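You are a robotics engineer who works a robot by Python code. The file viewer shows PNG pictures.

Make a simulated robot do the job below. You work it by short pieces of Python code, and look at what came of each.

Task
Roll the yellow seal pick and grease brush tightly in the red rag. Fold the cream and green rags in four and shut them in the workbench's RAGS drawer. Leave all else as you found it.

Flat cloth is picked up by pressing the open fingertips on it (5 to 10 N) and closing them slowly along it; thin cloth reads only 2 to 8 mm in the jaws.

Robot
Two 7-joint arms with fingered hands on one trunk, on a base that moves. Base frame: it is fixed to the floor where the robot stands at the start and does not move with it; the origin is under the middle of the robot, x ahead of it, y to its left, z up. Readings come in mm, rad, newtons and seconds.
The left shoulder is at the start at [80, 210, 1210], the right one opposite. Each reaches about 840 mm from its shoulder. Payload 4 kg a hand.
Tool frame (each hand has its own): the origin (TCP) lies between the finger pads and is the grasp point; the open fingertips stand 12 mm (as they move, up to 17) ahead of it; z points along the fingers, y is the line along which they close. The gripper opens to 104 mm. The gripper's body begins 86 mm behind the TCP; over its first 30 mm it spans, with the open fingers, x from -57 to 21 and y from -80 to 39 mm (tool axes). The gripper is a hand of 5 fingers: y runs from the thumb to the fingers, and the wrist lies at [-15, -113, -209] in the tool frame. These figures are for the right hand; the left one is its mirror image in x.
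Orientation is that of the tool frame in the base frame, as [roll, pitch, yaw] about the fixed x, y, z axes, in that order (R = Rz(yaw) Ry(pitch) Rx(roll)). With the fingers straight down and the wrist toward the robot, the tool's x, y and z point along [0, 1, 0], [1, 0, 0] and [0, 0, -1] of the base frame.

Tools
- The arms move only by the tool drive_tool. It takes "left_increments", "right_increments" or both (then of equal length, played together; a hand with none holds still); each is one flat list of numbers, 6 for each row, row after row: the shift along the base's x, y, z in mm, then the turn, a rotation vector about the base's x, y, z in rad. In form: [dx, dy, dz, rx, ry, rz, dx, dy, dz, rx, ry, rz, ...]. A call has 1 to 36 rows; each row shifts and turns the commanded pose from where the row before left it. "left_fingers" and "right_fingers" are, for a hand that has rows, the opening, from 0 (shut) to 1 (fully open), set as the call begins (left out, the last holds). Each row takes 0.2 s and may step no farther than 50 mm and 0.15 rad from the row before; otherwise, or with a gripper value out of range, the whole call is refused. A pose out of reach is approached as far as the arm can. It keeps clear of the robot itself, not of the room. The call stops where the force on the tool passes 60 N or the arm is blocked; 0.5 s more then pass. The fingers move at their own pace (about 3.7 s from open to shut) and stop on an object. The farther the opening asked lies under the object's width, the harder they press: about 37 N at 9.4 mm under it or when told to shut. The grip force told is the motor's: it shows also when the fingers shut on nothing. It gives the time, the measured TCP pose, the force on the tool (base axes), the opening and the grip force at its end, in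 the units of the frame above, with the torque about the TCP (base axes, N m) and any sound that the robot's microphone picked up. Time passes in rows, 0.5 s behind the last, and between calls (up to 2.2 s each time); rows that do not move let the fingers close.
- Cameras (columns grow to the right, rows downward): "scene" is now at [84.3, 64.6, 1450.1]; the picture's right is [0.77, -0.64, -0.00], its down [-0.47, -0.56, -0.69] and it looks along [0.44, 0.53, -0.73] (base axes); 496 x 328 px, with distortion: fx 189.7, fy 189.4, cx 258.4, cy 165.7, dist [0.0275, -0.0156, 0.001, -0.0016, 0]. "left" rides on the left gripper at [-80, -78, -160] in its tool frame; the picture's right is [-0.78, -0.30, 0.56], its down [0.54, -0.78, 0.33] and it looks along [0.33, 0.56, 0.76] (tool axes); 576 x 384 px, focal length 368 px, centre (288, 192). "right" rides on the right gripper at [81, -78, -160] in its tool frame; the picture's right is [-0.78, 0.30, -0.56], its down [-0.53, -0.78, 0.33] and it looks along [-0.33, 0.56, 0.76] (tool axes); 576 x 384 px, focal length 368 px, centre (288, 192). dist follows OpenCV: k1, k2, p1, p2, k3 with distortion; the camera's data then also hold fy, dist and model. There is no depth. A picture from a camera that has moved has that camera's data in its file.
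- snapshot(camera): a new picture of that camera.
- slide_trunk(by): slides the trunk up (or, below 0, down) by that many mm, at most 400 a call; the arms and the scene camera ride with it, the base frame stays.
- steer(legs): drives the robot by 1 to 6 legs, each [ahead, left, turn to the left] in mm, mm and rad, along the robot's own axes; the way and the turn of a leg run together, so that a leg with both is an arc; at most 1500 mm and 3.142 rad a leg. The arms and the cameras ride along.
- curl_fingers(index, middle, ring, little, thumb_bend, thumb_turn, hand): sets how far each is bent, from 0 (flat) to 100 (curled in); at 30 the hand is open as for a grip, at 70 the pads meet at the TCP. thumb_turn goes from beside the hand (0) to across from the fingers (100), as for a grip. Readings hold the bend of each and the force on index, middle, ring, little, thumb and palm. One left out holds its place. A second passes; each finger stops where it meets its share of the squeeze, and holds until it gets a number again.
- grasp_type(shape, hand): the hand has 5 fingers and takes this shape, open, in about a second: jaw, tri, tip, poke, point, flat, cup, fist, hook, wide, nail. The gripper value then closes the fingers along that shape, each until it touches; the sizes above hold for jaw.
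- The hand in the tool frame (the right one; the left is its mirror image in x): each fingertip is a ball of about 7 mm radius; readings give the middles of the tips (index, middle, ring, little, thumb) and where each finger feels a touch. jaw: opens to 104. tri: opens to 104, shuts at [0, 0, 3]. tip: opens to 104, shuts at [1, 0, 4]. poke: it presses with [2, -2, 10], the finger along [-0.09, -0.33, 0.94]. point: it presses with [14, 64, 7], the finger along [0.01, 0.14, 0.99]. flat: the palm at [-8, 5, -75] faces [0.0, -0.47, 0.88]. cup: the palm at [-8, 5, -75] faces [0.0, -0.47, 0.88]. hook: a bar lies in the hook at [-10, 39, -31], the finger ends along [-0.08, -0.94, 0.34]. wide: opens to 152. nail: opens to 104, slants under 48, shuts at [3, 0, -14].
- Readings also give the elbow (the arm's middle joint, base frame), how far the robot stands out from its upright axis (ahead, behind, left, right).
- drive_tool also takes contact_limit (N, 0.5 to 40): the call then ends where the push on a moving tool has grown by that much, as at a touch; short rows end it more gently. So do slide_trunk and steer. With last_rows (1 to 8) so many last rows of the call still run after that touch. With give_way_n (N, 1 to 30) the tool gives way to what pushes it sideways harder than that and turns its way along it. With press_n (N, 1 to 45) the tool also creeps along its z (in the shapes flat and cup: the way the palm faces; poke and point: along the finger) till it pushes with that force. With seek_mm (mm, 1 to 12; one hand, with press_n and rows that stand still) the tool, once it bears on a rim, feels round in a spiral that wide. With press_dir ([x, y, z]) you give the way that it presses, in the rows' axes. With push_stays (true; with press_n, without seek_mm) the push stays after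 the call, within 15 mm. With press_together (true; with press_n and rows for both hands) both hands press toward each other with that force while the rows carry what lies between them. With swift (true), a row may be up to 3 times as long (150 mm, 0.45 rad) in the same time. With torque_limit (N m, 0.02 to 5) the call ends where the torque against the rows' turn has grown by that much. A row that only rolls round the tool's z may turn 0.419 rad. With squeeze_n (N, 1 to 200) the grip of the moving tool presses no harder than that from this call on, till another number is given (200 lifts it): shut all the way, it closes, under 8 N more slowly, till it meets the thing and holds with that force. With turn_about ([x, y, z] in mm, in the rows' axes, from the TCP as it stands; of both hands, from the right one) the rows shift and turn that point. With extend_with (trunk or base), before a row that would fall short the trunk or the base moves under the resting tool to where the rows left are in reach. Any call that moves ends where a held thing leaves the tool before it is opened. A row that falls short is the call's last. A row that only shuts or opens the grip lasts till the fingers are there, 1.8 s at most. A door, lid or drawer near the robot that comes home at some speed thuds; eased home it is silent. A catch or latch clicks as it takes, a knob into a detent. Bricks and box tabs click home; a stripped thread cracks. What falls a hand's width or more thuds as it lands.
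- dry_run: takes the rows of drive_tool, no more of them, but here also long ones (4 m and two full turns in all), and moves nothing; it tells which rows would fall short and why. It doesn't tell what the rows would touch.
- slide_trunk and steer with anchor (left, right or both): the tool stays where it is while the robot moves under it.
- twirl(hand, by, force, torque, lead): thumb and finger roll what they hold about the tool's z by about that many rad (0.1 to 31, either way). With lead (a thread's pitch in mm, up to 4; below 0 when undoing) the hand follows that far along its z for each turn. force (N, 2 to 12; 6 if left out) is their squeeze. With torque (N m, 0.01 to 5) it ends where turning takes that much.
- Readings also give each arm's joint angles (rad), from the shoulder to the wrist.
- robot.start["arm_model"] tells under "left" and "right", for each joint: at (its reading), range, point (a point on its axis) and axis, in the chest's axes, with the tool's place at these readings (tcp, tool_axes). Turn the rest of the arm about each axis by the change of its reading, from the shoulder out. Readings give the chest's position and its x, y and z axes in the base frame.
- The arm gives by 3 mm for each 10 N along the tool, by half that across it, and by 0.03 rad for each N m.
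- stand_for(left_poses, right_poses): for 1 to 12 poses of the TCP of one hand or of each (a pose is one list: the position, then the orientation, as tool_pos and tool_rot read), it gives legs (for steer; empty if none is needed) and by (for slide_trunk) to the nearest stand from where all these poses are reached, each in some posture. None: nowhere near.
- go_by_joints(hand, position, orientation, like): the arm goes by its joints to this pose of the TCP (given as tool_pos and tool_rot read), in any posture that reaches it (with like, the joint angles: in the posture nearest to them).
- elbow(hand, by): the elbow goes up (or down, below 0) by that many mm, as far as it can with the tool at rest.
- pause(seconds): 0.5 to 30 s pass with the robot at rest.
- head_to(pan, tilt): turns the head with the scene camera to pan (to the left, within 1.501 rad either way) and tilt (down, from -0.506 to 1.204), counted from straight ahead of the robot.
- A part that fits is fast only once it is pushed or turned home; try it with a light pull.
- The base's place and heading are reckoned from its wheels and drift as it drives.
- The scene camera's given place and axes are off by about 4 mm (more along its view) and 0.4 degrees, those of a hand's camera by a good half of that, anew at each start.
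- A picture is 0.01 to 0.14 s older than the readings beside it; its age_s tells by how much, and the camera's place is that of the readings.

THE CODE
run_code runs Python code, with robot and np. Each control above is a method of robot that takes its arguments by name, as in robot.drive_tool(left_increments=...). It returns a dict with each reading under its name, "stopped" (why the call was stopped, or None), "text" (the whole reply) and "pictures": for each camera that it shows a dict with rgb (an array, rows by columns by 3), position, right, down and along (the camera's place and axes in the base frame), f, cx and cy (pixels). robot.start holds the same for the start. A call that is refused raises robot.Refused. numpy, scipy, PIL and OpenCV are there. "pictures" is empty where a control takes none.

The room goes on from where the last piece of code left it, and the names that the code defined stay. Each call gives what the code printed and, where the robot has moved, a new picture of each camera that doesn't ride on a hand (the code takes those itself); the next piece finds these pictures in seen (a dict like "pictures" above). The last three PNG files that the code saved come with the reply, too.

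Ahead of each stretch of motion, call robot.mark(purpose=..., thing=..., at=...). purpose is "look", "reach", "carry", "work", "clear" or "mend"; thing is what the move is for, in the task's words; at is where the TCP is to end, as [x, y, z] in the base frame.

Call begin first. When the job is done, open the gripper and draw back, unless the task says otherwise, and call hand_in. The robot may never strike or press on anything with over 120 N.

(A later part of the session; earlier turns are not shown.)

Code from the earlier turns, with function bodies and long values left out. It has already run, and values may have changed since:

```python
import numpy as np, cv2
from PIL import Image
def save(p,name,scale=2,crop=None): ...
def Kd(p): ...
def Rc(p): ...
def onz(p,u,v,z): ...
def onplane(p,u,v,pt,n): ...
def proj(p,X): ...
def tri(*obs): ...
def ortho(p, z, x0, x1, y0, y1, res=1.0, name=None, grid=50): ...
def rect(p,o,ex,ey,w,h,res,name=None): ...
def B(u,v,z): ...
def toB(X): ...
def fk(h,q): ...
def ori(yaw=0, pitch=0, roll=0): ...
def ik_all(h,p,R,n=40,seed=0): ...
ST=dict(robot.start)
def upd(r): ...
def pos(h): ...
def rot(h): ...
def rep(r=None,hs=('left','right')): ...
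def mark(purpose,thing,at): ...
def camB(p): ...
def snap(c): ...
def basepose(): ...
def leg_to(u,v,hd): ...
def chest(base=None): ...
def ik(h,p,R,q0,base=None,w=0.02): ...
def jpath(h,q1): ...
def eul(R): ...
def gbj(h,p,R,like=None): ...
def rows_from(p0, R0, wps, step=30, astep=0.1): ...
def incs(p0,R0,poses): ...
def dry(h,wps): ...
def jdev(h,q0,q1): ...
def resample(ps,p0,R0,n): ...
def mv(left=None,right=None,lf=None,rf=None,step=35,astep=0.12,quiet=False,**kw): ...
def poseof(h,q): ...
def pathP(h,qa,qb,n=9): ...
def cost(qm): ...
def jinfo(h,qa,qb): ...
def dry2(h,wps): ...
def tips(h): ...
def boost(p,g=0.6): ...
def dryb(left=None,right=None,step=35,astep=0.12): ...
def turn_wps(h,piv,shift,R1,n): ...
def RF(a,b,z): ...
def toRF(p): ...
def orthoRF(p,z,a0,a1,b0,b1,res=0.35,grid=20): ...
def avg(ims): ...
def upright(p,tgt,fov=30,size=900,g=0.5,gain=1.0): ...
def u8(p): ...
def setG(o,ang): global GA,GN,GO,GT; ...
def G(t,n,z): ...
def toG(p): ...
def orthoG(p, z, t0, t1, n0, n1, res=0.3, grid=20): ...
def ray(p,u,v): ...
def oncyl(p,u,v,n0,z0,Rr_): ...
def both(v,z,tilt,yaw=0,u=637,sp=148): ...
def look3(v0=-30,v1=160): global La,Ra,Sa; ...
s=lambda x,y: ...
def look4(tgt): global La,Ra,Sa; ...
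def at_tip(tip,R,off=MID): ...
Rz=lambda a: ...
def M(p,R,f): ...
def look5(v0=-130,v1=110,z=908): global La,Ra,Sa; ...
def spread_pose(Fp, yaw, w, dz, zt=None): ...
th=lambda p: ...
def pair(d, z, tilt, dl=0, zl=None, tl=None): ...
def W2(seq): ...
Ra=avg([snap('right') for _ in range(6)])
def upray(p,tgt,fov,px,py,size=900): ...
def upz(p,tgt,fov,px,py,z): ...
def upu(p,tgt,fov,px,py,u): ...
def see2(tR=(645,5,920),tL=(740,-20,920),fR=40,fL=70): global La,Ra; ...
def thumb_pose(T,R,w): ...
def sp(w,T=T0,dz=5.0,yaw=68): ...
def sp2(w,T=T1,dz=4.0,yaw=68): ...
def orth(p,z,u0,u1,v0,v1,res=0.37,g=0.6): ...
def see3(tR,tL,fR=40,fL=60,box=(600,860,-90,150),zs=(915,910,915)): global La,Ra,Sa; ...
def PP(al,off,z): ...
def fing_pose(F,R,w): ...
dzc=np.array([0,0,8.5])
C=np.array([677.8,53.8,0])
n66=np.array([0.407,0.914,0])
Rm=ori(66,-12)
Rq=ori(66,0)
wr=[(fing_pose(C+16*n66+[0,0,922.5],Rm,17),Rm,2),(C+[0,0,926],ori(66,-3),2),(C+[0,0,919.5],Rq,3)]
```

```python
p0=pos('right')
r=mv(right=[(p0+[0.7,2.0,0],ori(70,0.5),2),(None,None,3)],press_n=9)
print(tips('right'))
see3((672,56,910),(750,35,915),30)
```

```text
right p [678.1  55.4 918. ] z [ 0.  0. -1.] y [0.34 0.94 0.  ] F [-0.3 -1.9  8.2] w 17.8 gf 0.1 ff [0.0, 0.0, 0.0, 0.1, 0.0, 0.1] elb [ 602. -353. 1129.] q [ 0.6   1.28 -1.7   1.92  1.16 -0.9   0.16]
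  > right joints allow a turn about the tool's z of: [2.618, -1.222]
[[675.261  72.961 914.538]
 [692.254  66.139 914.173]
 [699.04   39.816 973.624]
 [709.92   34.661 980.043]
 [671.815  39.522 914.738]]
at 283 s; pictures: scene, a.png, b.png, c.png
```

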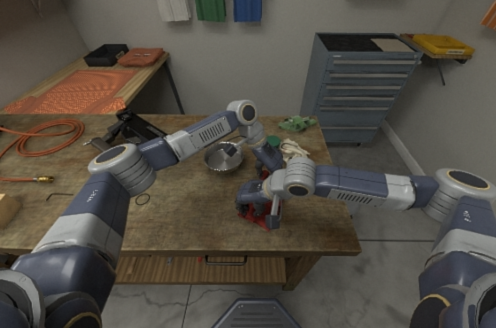

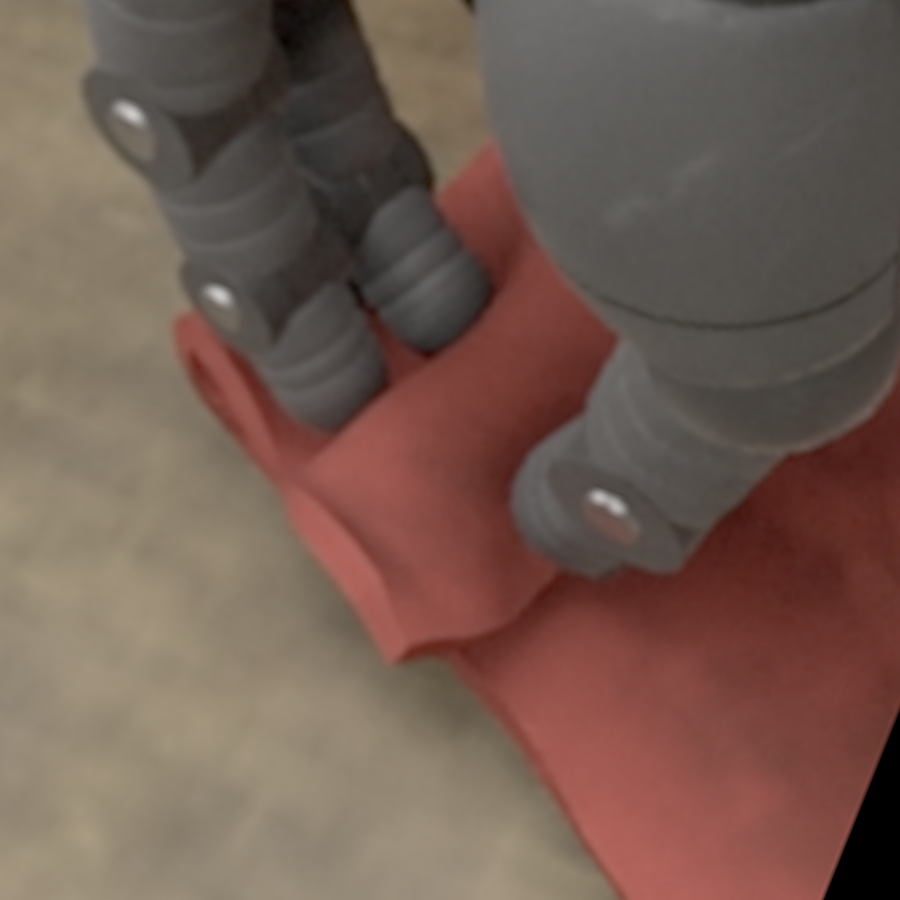

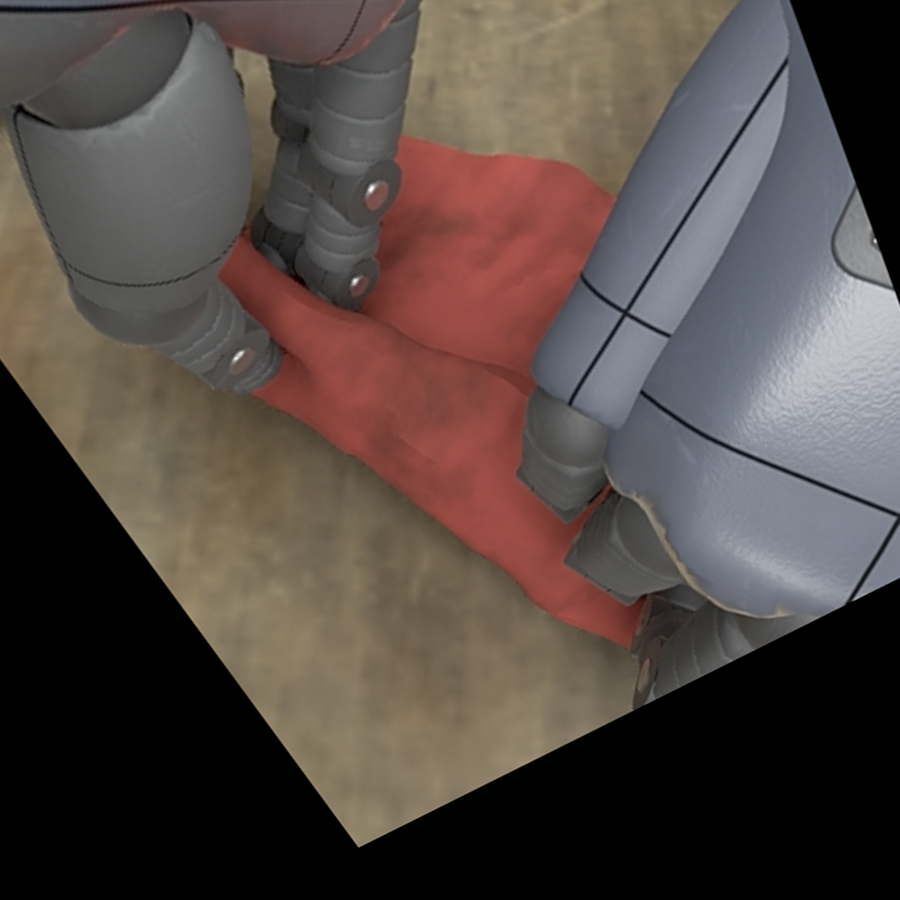

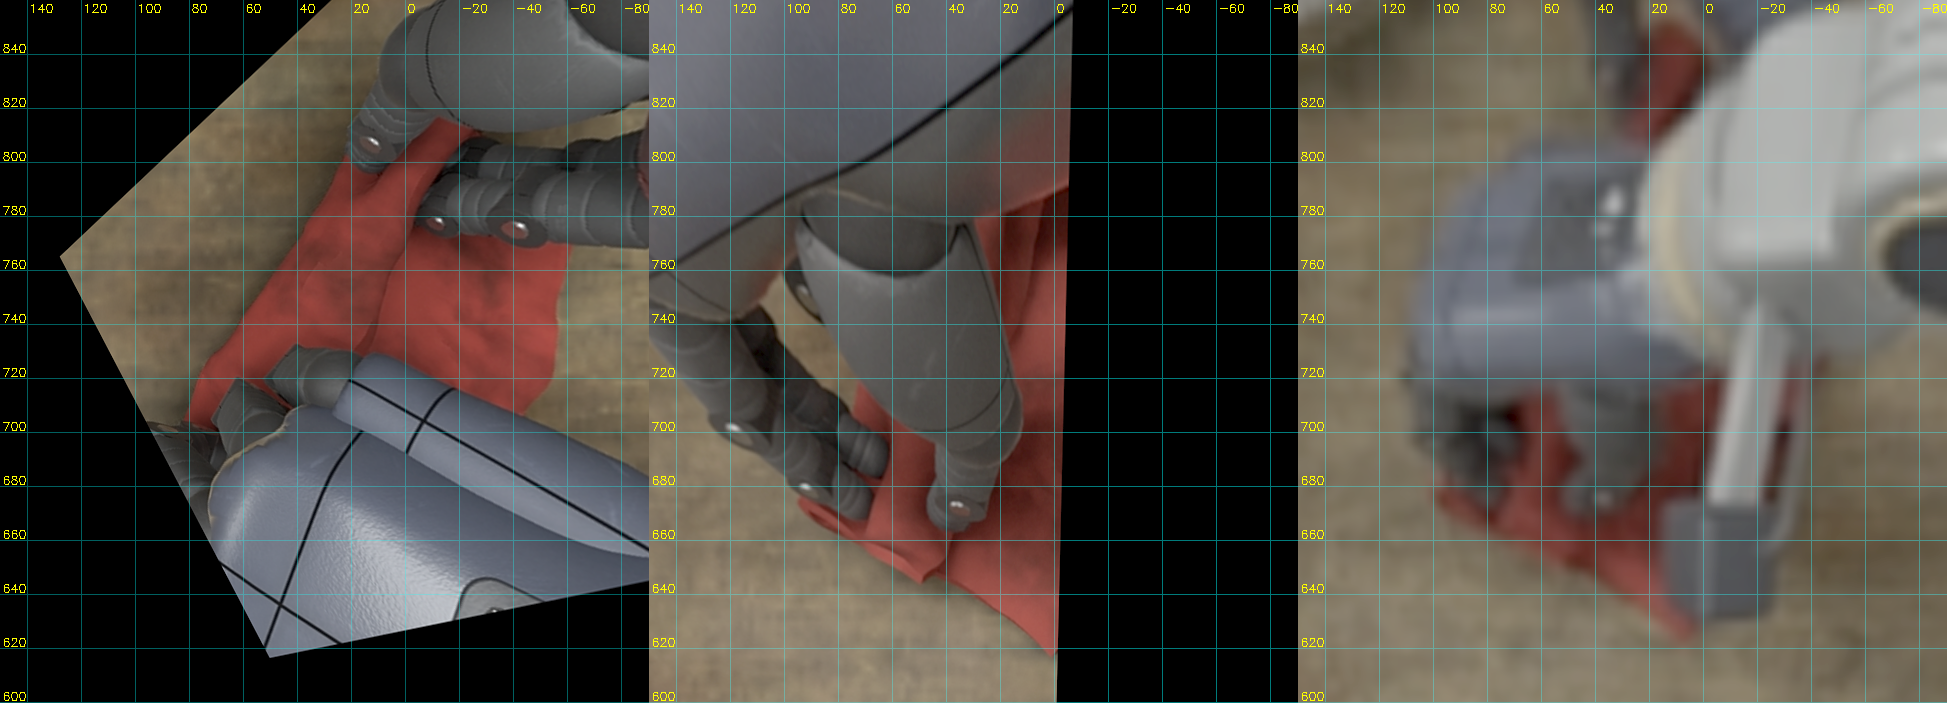

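```python
mark('work','red rag',pos('right'))
r=mv(right=[(pos('right'),ori(70,2),2),(None,None,3)],press_n=20)
print(tips('right'))
r=mv(right=[(None,None,3)],rf=10/104,squeeze_n=16)
print(tips('right')); print(ST['right_fingertips'])
see3((672,56,910),(750,35,915),30)
```

```text
right p [678.   58.  915.8] z [ 0.01  0.04 -1.  ] y [0.34 0.94 0.04] F [ 1.5  4.  19. ] w 18.8 gf 0.1 ff [0.1, 0.0, 0.1, 0.0, 0.0, 0.0] elb [ 596. -357. 1122.] q [ 0.62  1.26 -1.72  1.92  1.14 -0.86  0.13]
  > right joints allow a turn about the tool's z of: [2.618, -1.222]
[[675.113  76.053 912.191]
 [691.853  70.885 912.572]
 [698.532  40.391 970.973]
 [709.386  35.051 977.286]
 [674.244  42.198 913.023]]
right p [677.3  57.1 915.9] z [ 0.01  0.04 -1.  ] y [0.34 0.94 0.04] F [-0.9  0.3 18.3] w 18.4 gf 5.1 ff [0.1, 0.6, 0.0, 0.1, 0.0, 0.0] elb [ 595. -358. 1122.] q [ 0.62  1.26 -1.72  1.92  1.14 -0.86  0.13]
  > right joints allow a turn about the tool's z of: [2.618, -1.222]
[[674.41   75.149 912.284]
 [691.648  68.402 913.089]
 [698.31   39.998 976.384]
 [708.744  35.249 982.505]
 [673.391  41.184 912.03 ]]
[[8.8, 15.9, 4.3], [-9.7, 15.4, 3.4], [-25.3, -6.5, -60.9], [-36.7, -7.2, -67.1], [-1.7, -16.4, 3.2]]
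at 286 s; pictures: scene, a.png, b.png, c.png
```

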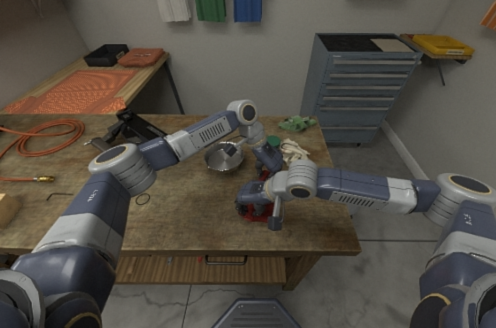

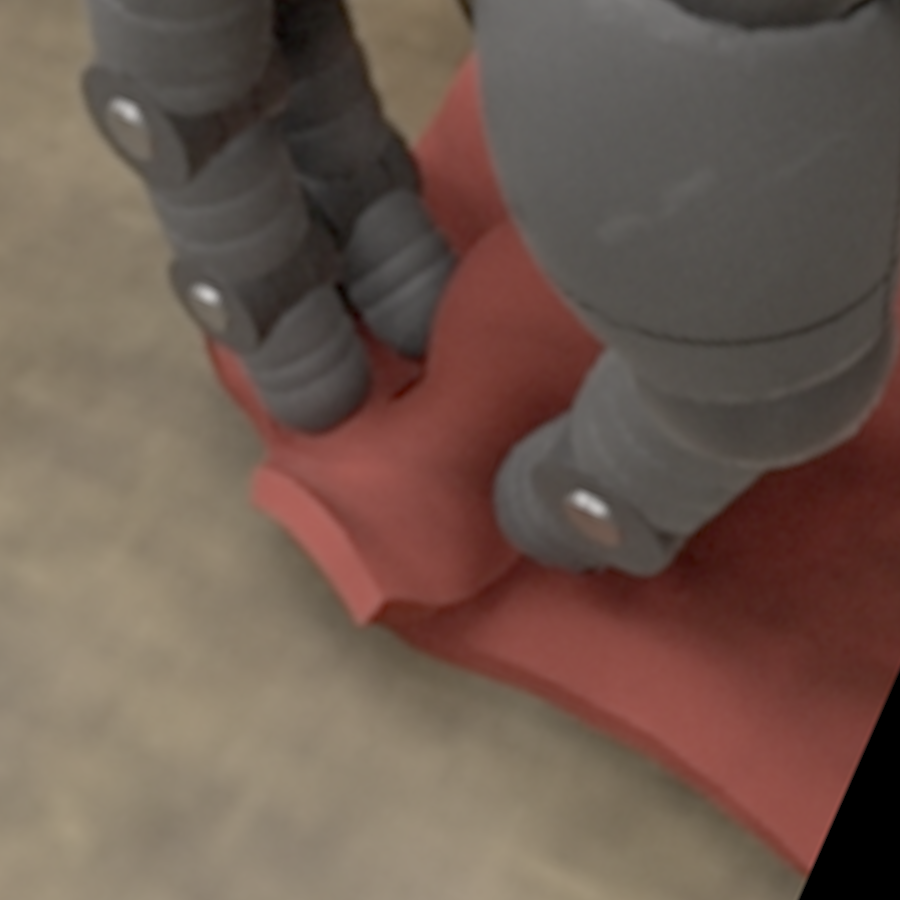

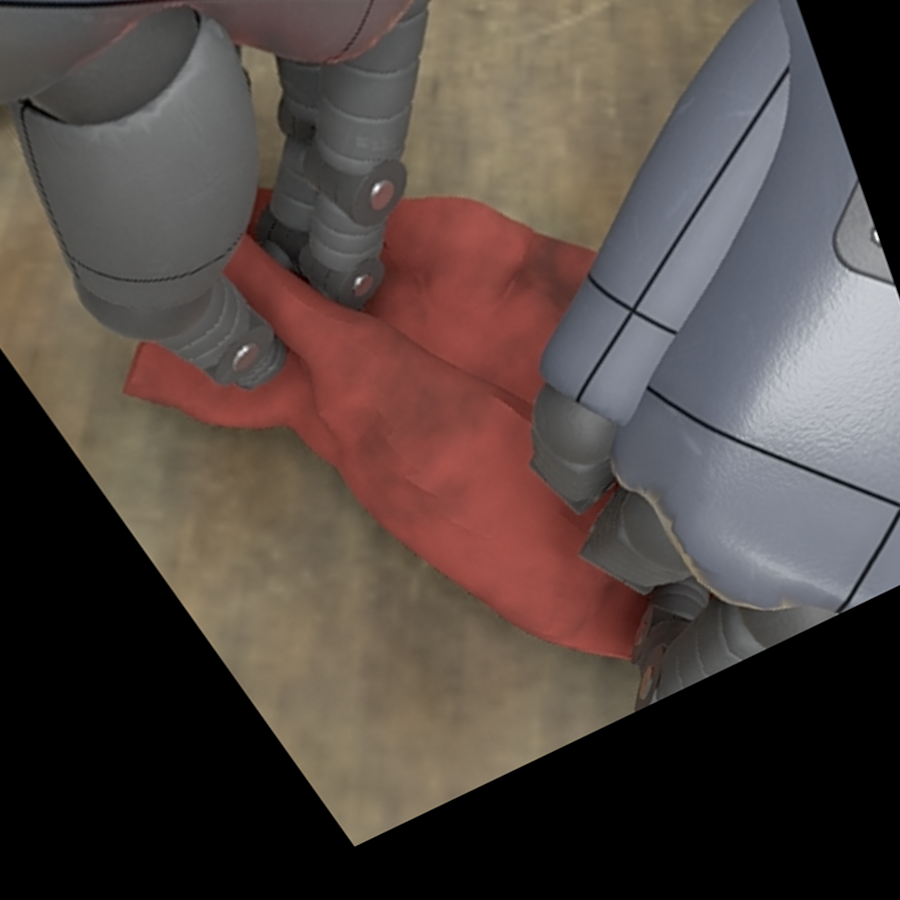

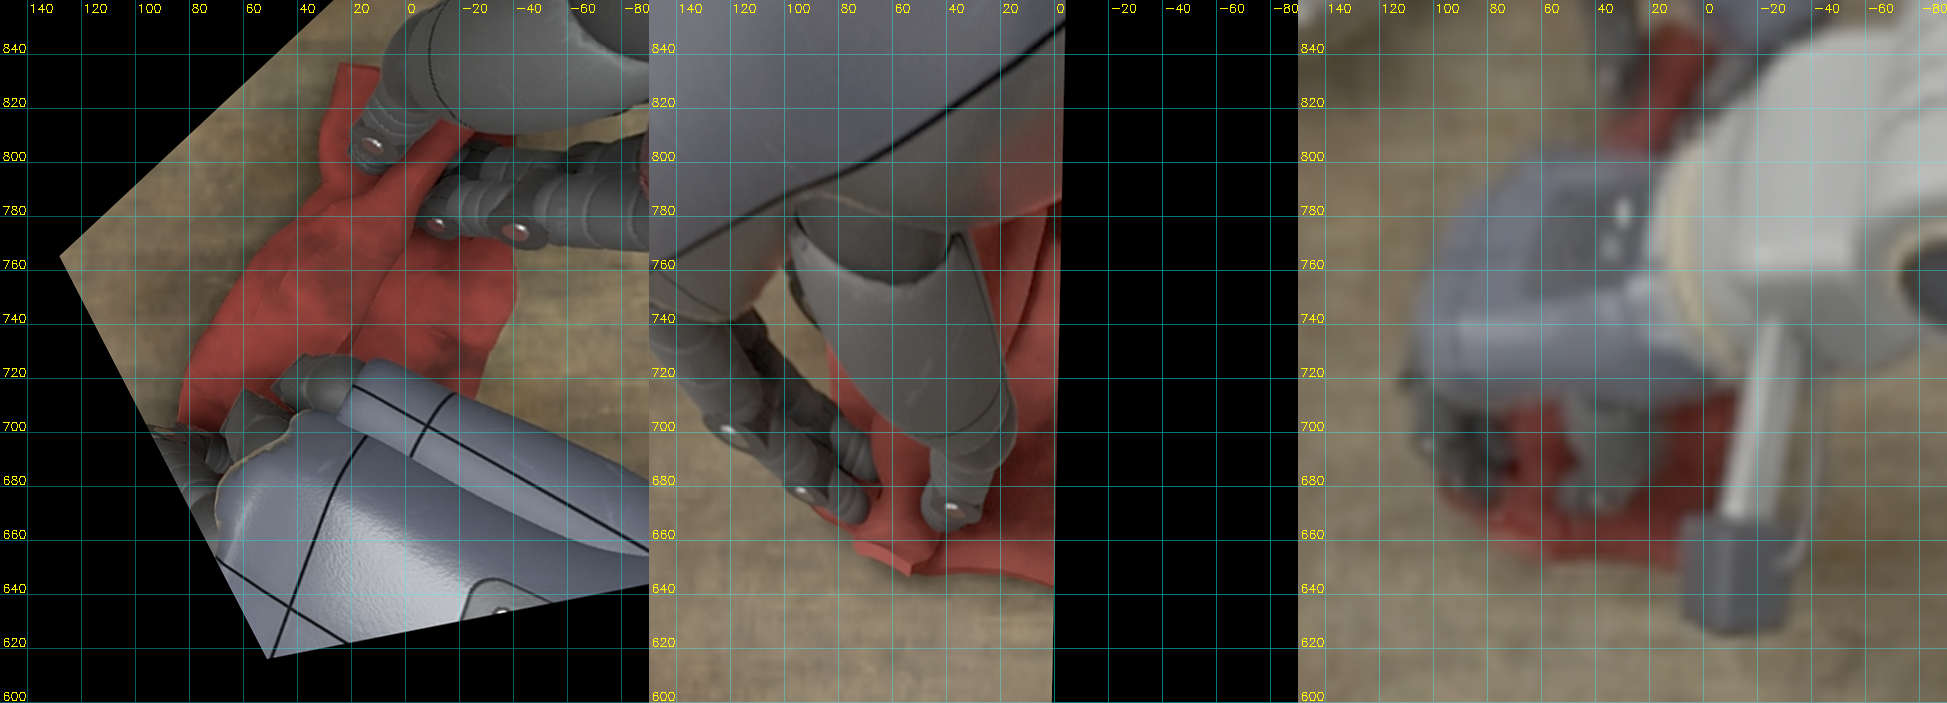

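```python
p0=pos('right')
r=mv(right=[(None,None,2),(p0+[0,0,2.5],None,2)])
print(tips('right')); print(ST['right_fingertips'],ST['right_bend'])
see3((672,56,910),(750,35,915),30)
```

```text
right p [677.7  56.9 916.3] z [ 0.01  0.04 -1.  ] y [0.34 0.94 0.04] F [ 0.7  0.9 12.5] w 18.4 gf 4.5 ff [0.0, 0.7, 0.1, 0.1, 0.0, 0.0] elb [ 596. -358. 1123.] q [ 0.62  1.26 -1.72  1.92  1.15 -0.87  0.14]
  > right joints allow a turn about the tool's z of: [2.618, -1.222]
[[675.201  74.937 912.822]
 [692.025  68.224 913.427]
 [698.709  40.855 975.647]
 [708.85   35.588 981.75 ]
 [672.776  41.594 912.107]]
[[8.4, 16.0, 4.1], [-9.7, 15.4, 3.4], [-25.0, -5.8, -59.7], [-36.3, -7.1, -65.9], [-0.6, -16.2, 3.6]] [63.0, 64.0, 98.0, 99.0, 63.0, 100.0]
at 287 s; pictures: scene, a.png, b.png, c.png
```

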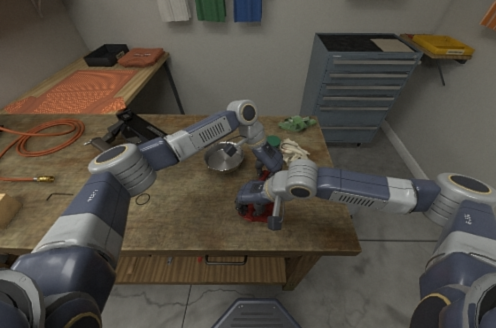

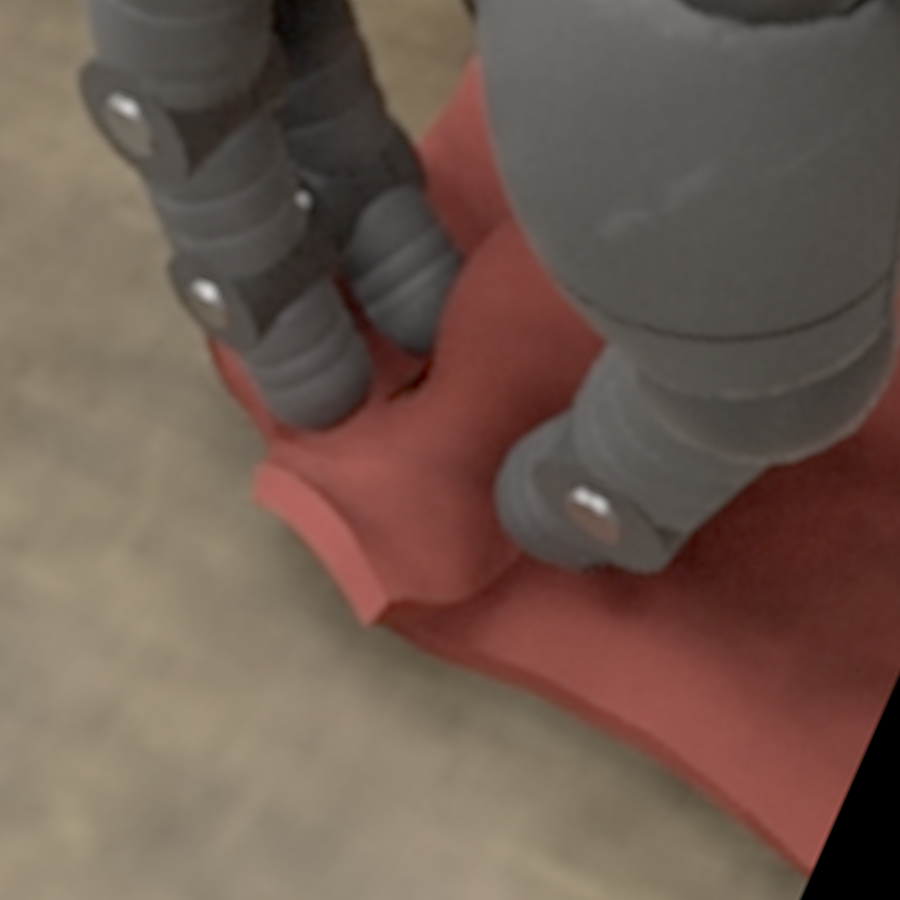

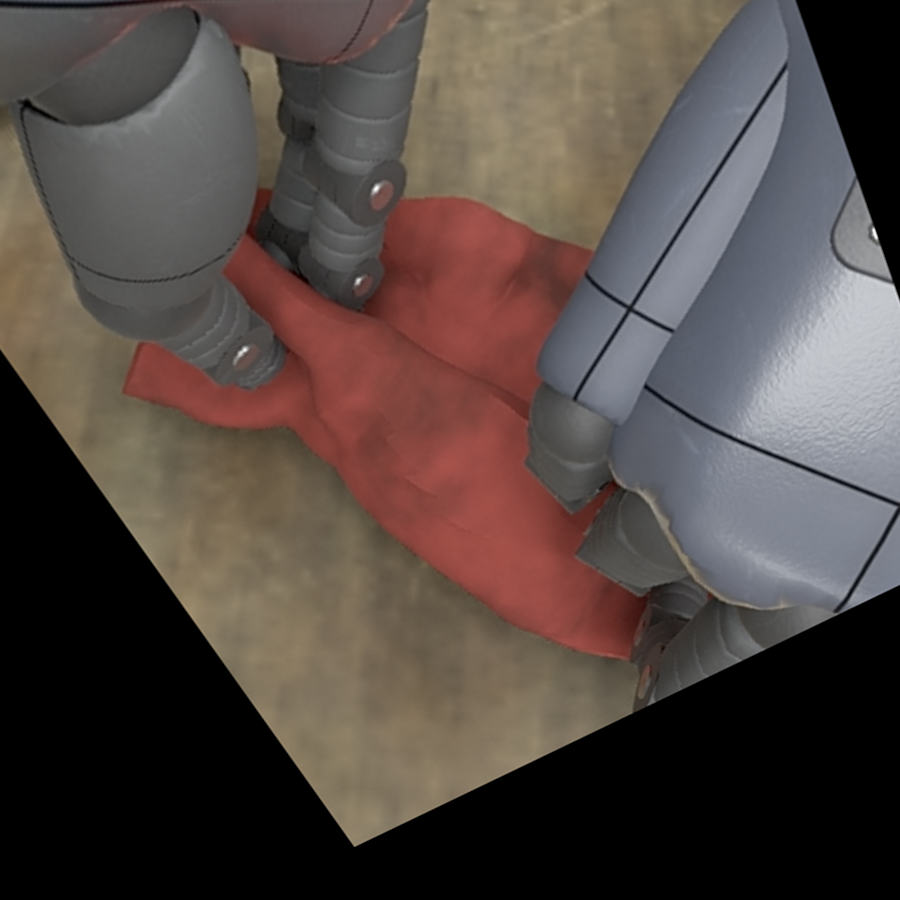

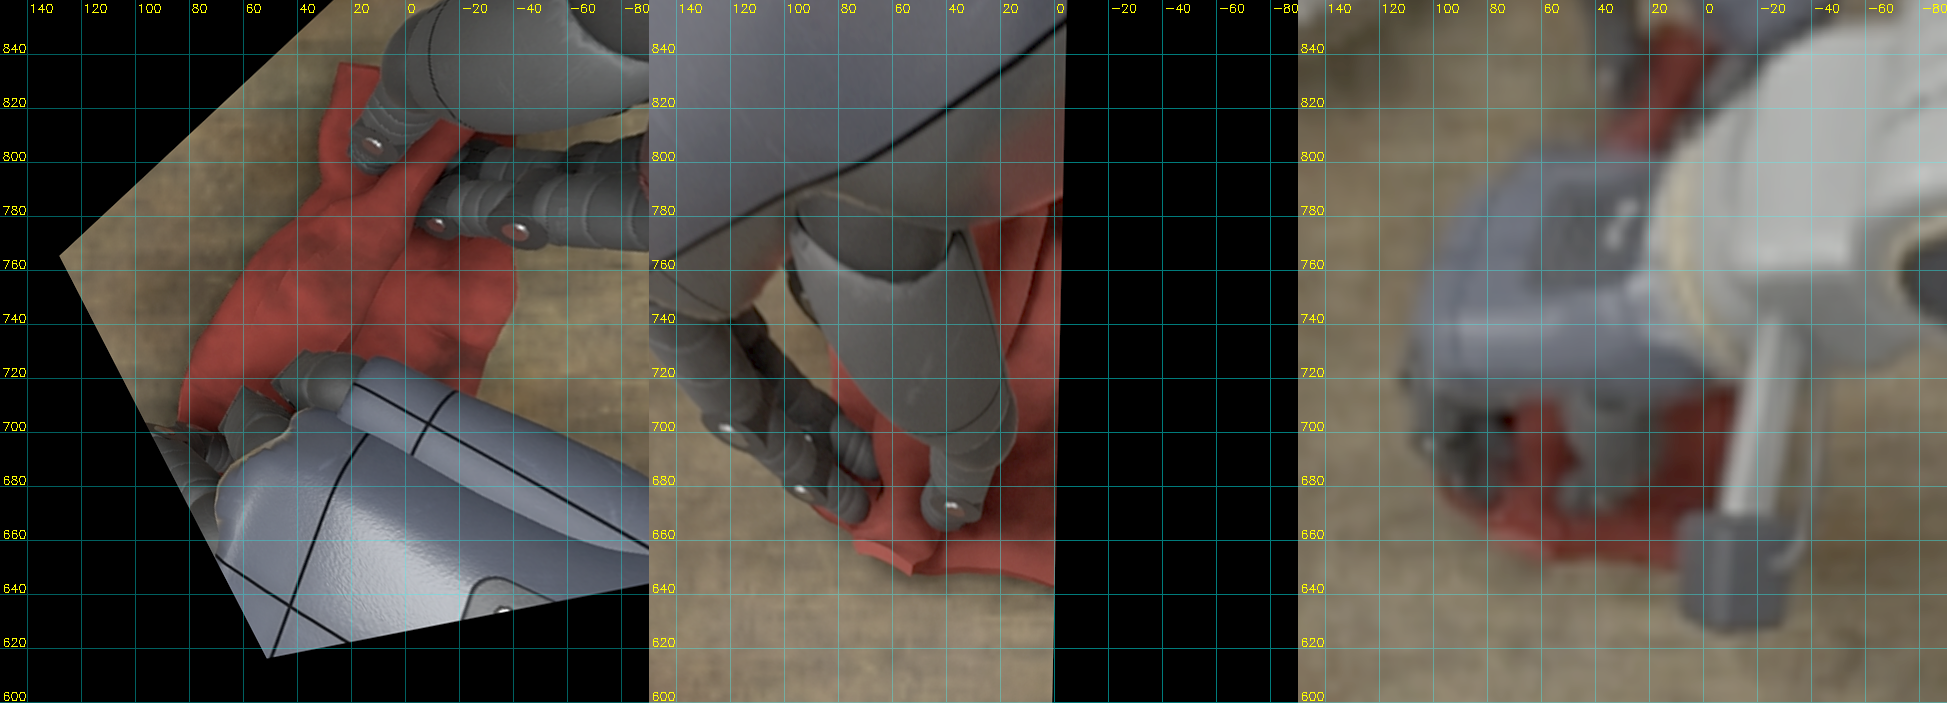

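```python
print(r['text'])
Image.fromarray(upright(Ra,(680,62,910),14,900,0.45,1.3)).save('a.png')
print(upz(Ra,(672,56,910),30,410,385,910))
```

```text
t: 287.1
left_tool_pos: [728.5, 311.3, 936.8]
left_tool_rot: [-3.005, -0.005, -0.095]
left_contact_force: [-1.6, 0.8, -1.2]
left_moment: [-0.5, -0.11, 0.21]
left_gripper_width: 0.0
left_finger_force: 10.7
left_shape: tri
left_bend: [66.0, 71.0, 100.0, 100.0, 67.0, 100.0]
left_finger forces: [0.1, 0.1, 0.0, 0.0, 0.0, 0.0]
left_fingertips: [[-9.5, 5.8, 5.1], [7.7, 2.0, 5.7], [24.9, -3.6, -64.9], [36.8, -4.8, -69.8], [-0.3, -13.0, 2.7]]
left_joint angles: [0.169, 1.337, -1.363, 1.045, 1.74, -1.445, -1.236]
left_elbow: [487.0, 540.0, 1138.0]
right_tool_pos: [604.3, 311.9, 916.3]
right_tool_rot: [3.105, -0.004, -3.094]
right_contact_force: [0.3, 1.1, 12.5]
right_moment: [-0.03, 0.13, 0.14]
right_gripper_width: 18.4
right_finger_force: 4.5
right_shape: tri
right_bend: [63.0, 64.0, 98.0, 99.0, 63.0, 100.0]
right_finger forces: [0.0, 0.7, 0.1, 0.1, 0.0, 0.0]
right_fingertips: [[8.4, 16.0, 4.1], [-9.7, 15.4, 3.4], [-25.0, -5.8, -59.7], [-36.3, -7.1, -65.9], [-0.6, -16.2, 3.6]]
right_touch: [-, [-9.2, 9.6, 5.8], -, -, -]
right_joint angles: [0.62, 1.262, -1.716, 1.922, 1.147, -0.867, 0.136]
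right_elbow: [688.0, -103.0, 1123.0]
right joints allow a turn about the tool's z of: [2.618, -1.222]
trunk travel left (down, up): [-587.0, 253.0]
robot x, y, heading: [260.0, 146.7, 0.396]
stands out: [610.0, 270.0, 350.0, 460.0]
chest position: [260.4, 144.7, 1211.3]
chest axes: [[0.9235, 0.3835, -0.0018], [-0.3835, 0.9235, 0.0003], [0.0018, 0.0004, 1.0]]
head pan, tilt: [0.002, 0.852]
[678.121  64.567 910.   ]
at 287 s; pictures: a.png
```

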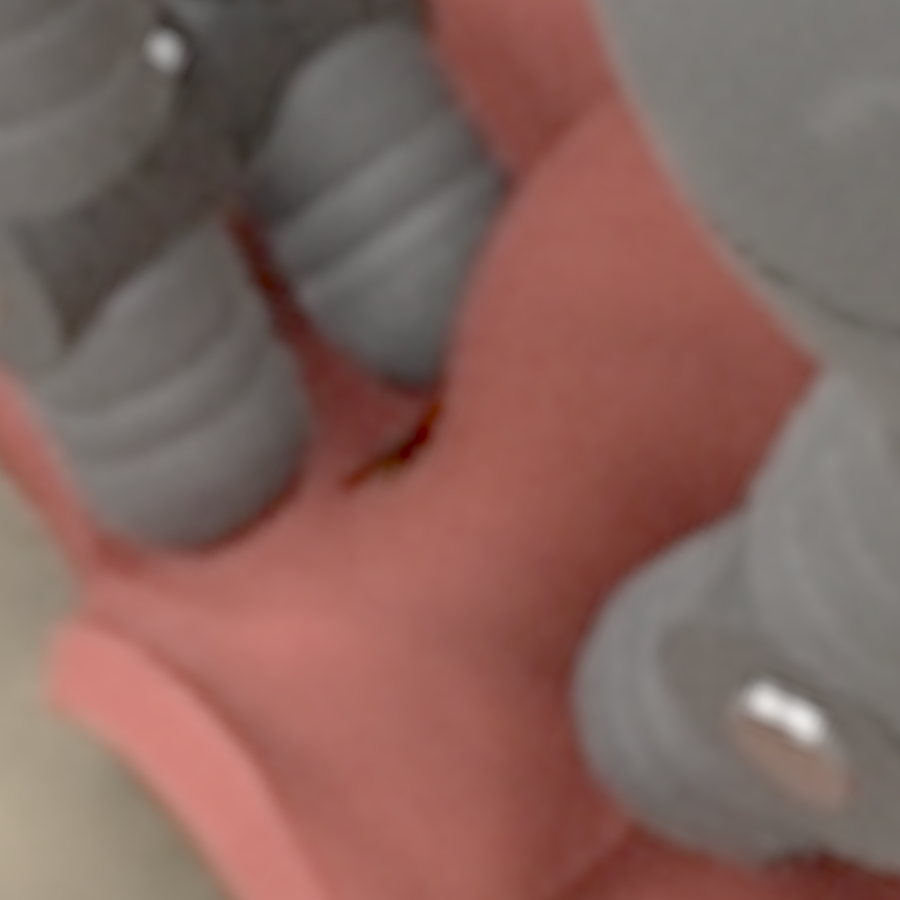

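```python
r=upd(robot.curl_fingers(index=65,thumb_bend=66,hand='right'))
for ln in r['text'].split('\n'):
    if ln.startswith('right'): print(ln)
print(tips('right'))
see3((672,56,910),(750,35,915),30)
```

```text
right_tool_pos: [603.9, 312.3, 916.5]
right_tool_rot: [3.103, -0.005, -3.092]
right_contact_force: [-1.2, 0.1, 14.7]
right_mean force: [-0.57, 0.62, 13.9]
right_moment: [-0.01, 0.08, 0.12]
right_gripper_width: 19.0
right_finger_force: 0.5
right_shape: fingers
right_bend: [62.0, 64.0, 98.0, 99.0, 64.0, 100.0]
right_finger forces: [0.0, 0.5, 0.1, 0.1, 0.0, 0.0]
right_fingertips: [[6.1, 16.3, 4.3], [-9.7, 15.4, 3.4], [-25.0, -5.8, -59.7], [-36.3, -7.1, -65.9], [-2.0, -15.2, 2.8]]
right_touch: [-, [-9.0, 9.8, 5.6], -, -, -]
right_joint angles: [0.62, 1.26, -1.716, 1.92, 1.15, -0.866, 0.134]
right_elbow: [688.0, -102.0, 1123.0]
[[677.217  74.978 912.863]
 [691.785  68.782 913.648]
 [698.541  41.288 975.806]
 [708.693  36.027 981.895]
 [674.237  42.556 913.106]]
at 288 s; pictures: scene, a.png, b.png, c.png
```

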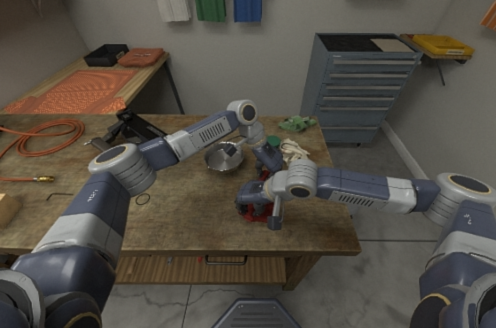

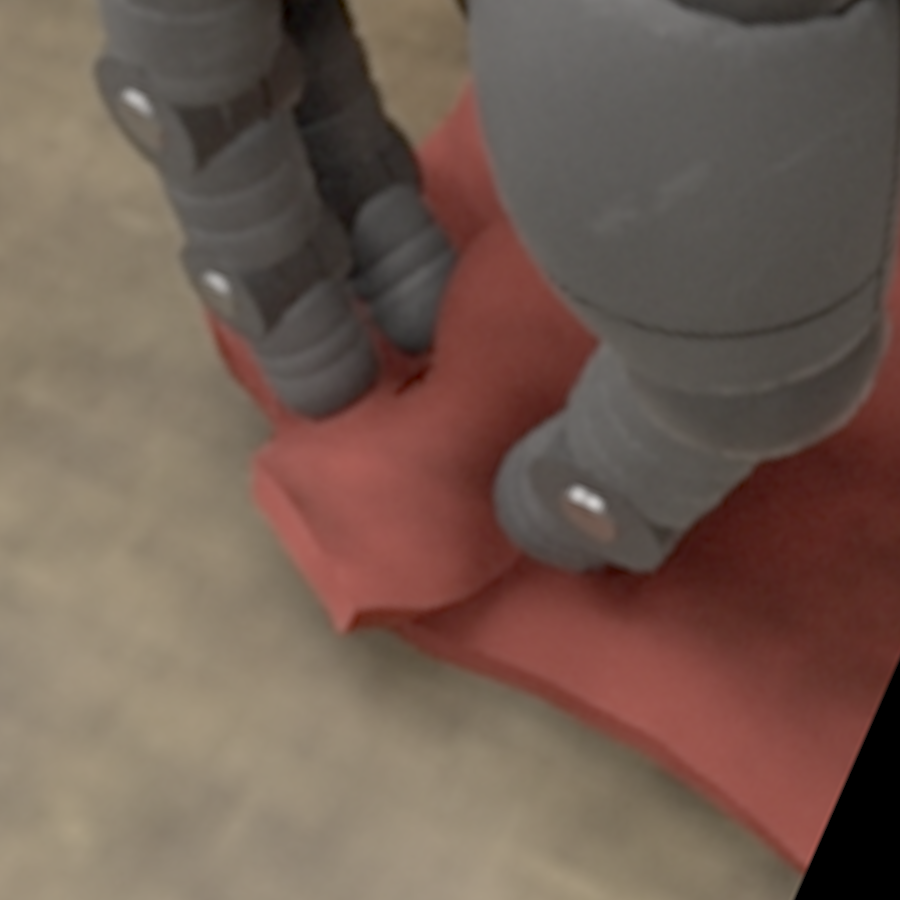

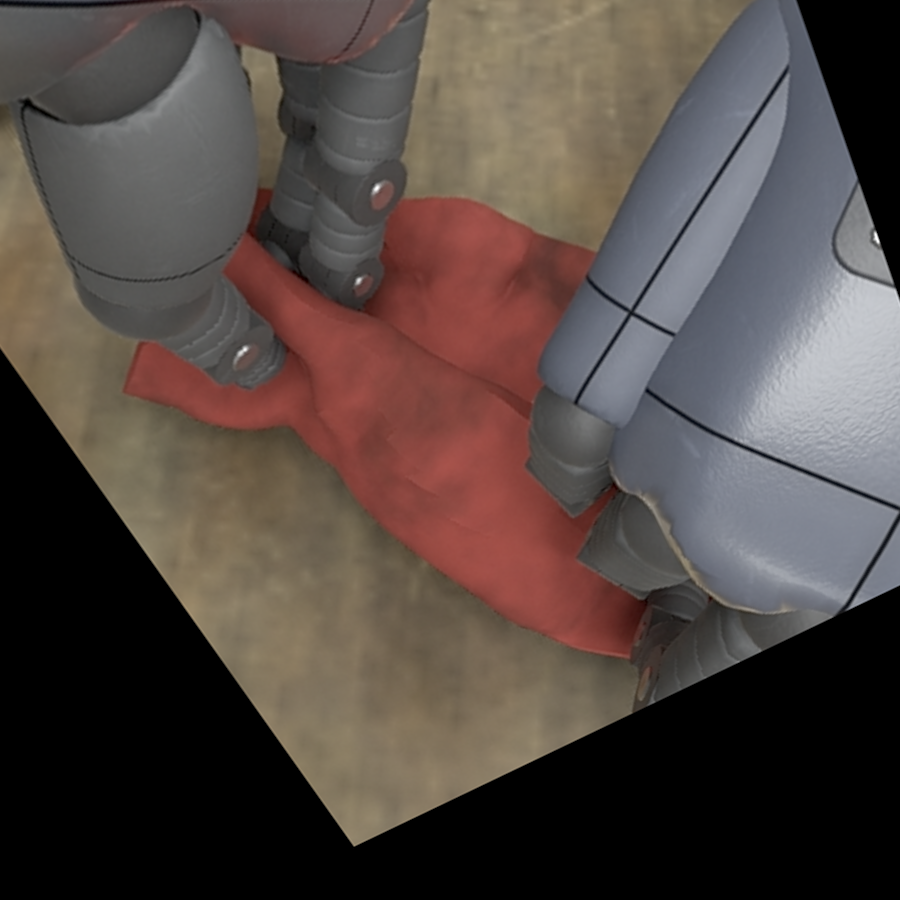

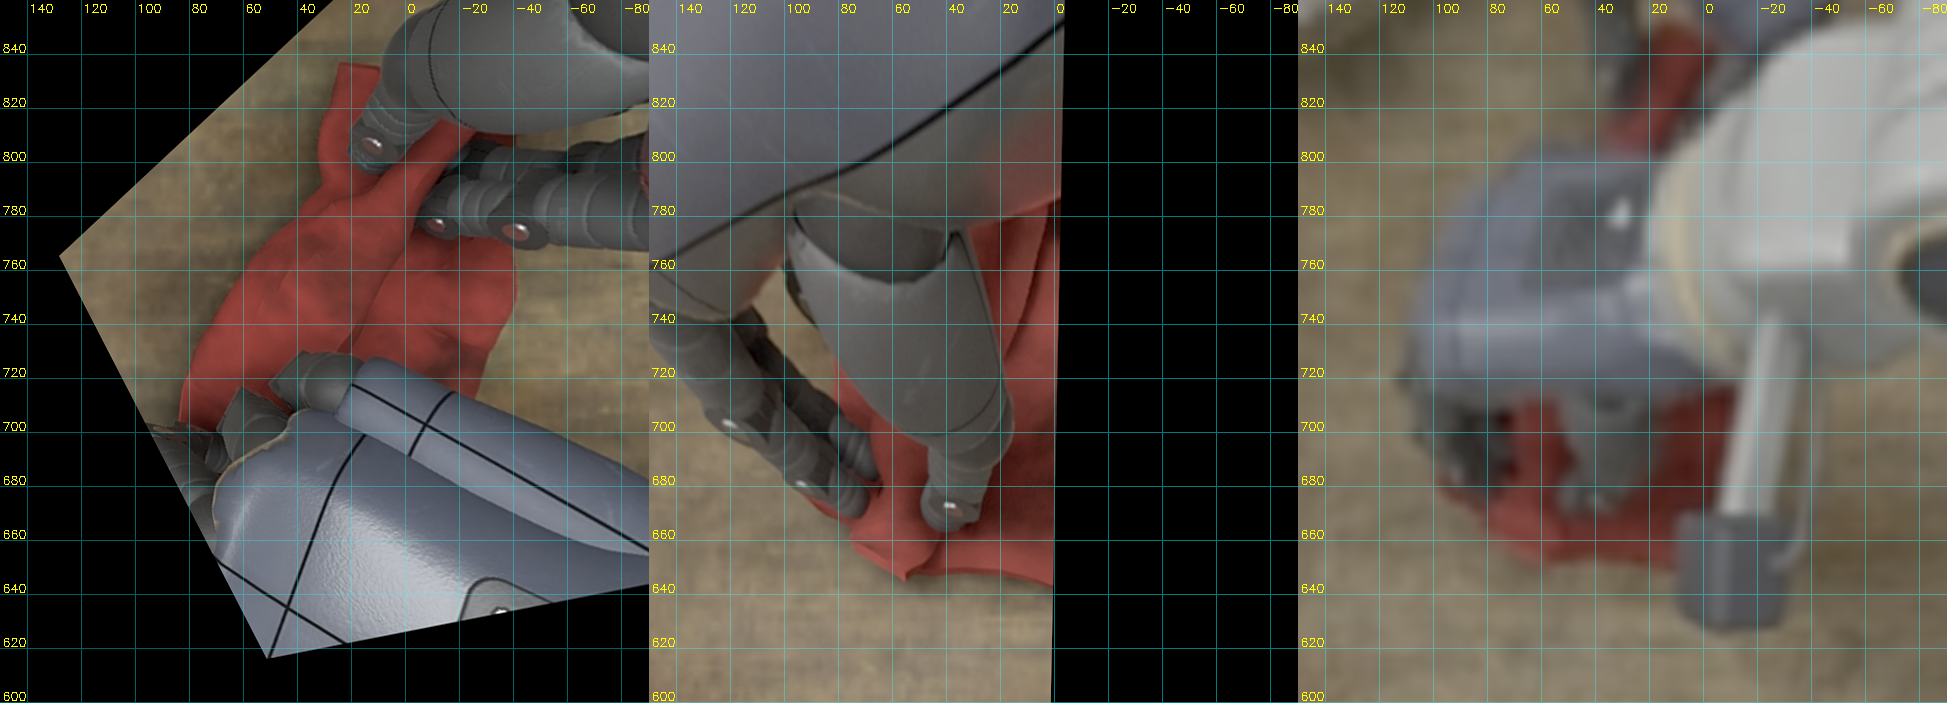

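```python
p0=pos('right')
mark('work','red rag',p0+[0,0,14])
r=mv(right=[(p0+[0,0,5],None,3),(p0+[0,0,18],ori(68,10),3)])
for ln in r['text'].split('\n'):
    if ln.startswith(('right_bend','right_fingertips','right_touch')): print(ln)
see3((672,56,918),(750,35,915),30)
```

```text
right p [678.4  56.2 928.5] z [ 0.06  0.16 -0.99] y [0.37 0.91 0.17] F [-1.6  1.6 -1.6] w 14.2 gf 0.0 ff [0.1, 0.0, 0.0, 0.0, 0.0, 0.0] elb [ 567. -379. 1104.] q [ 0.74  1.19 -1.73  2.    1.06 -0.78  0.14]
  > right joints allow a turn about the tool's z of: [1.571, -1.745]
right_bend: [64.0, 64.0, 98.0, 99.0, 65.0, 100.0]
right_fingertips: [[6.3, 15.1, 4.3], [-9.2, 15.2, 4.3], [-25.0, -5.8, -59.7], [-36.3, -7.1, -65.9], [0.5, -13.9, 3.7]]
at 290 s; pictures: scene, a.png, b.png, c.png
```

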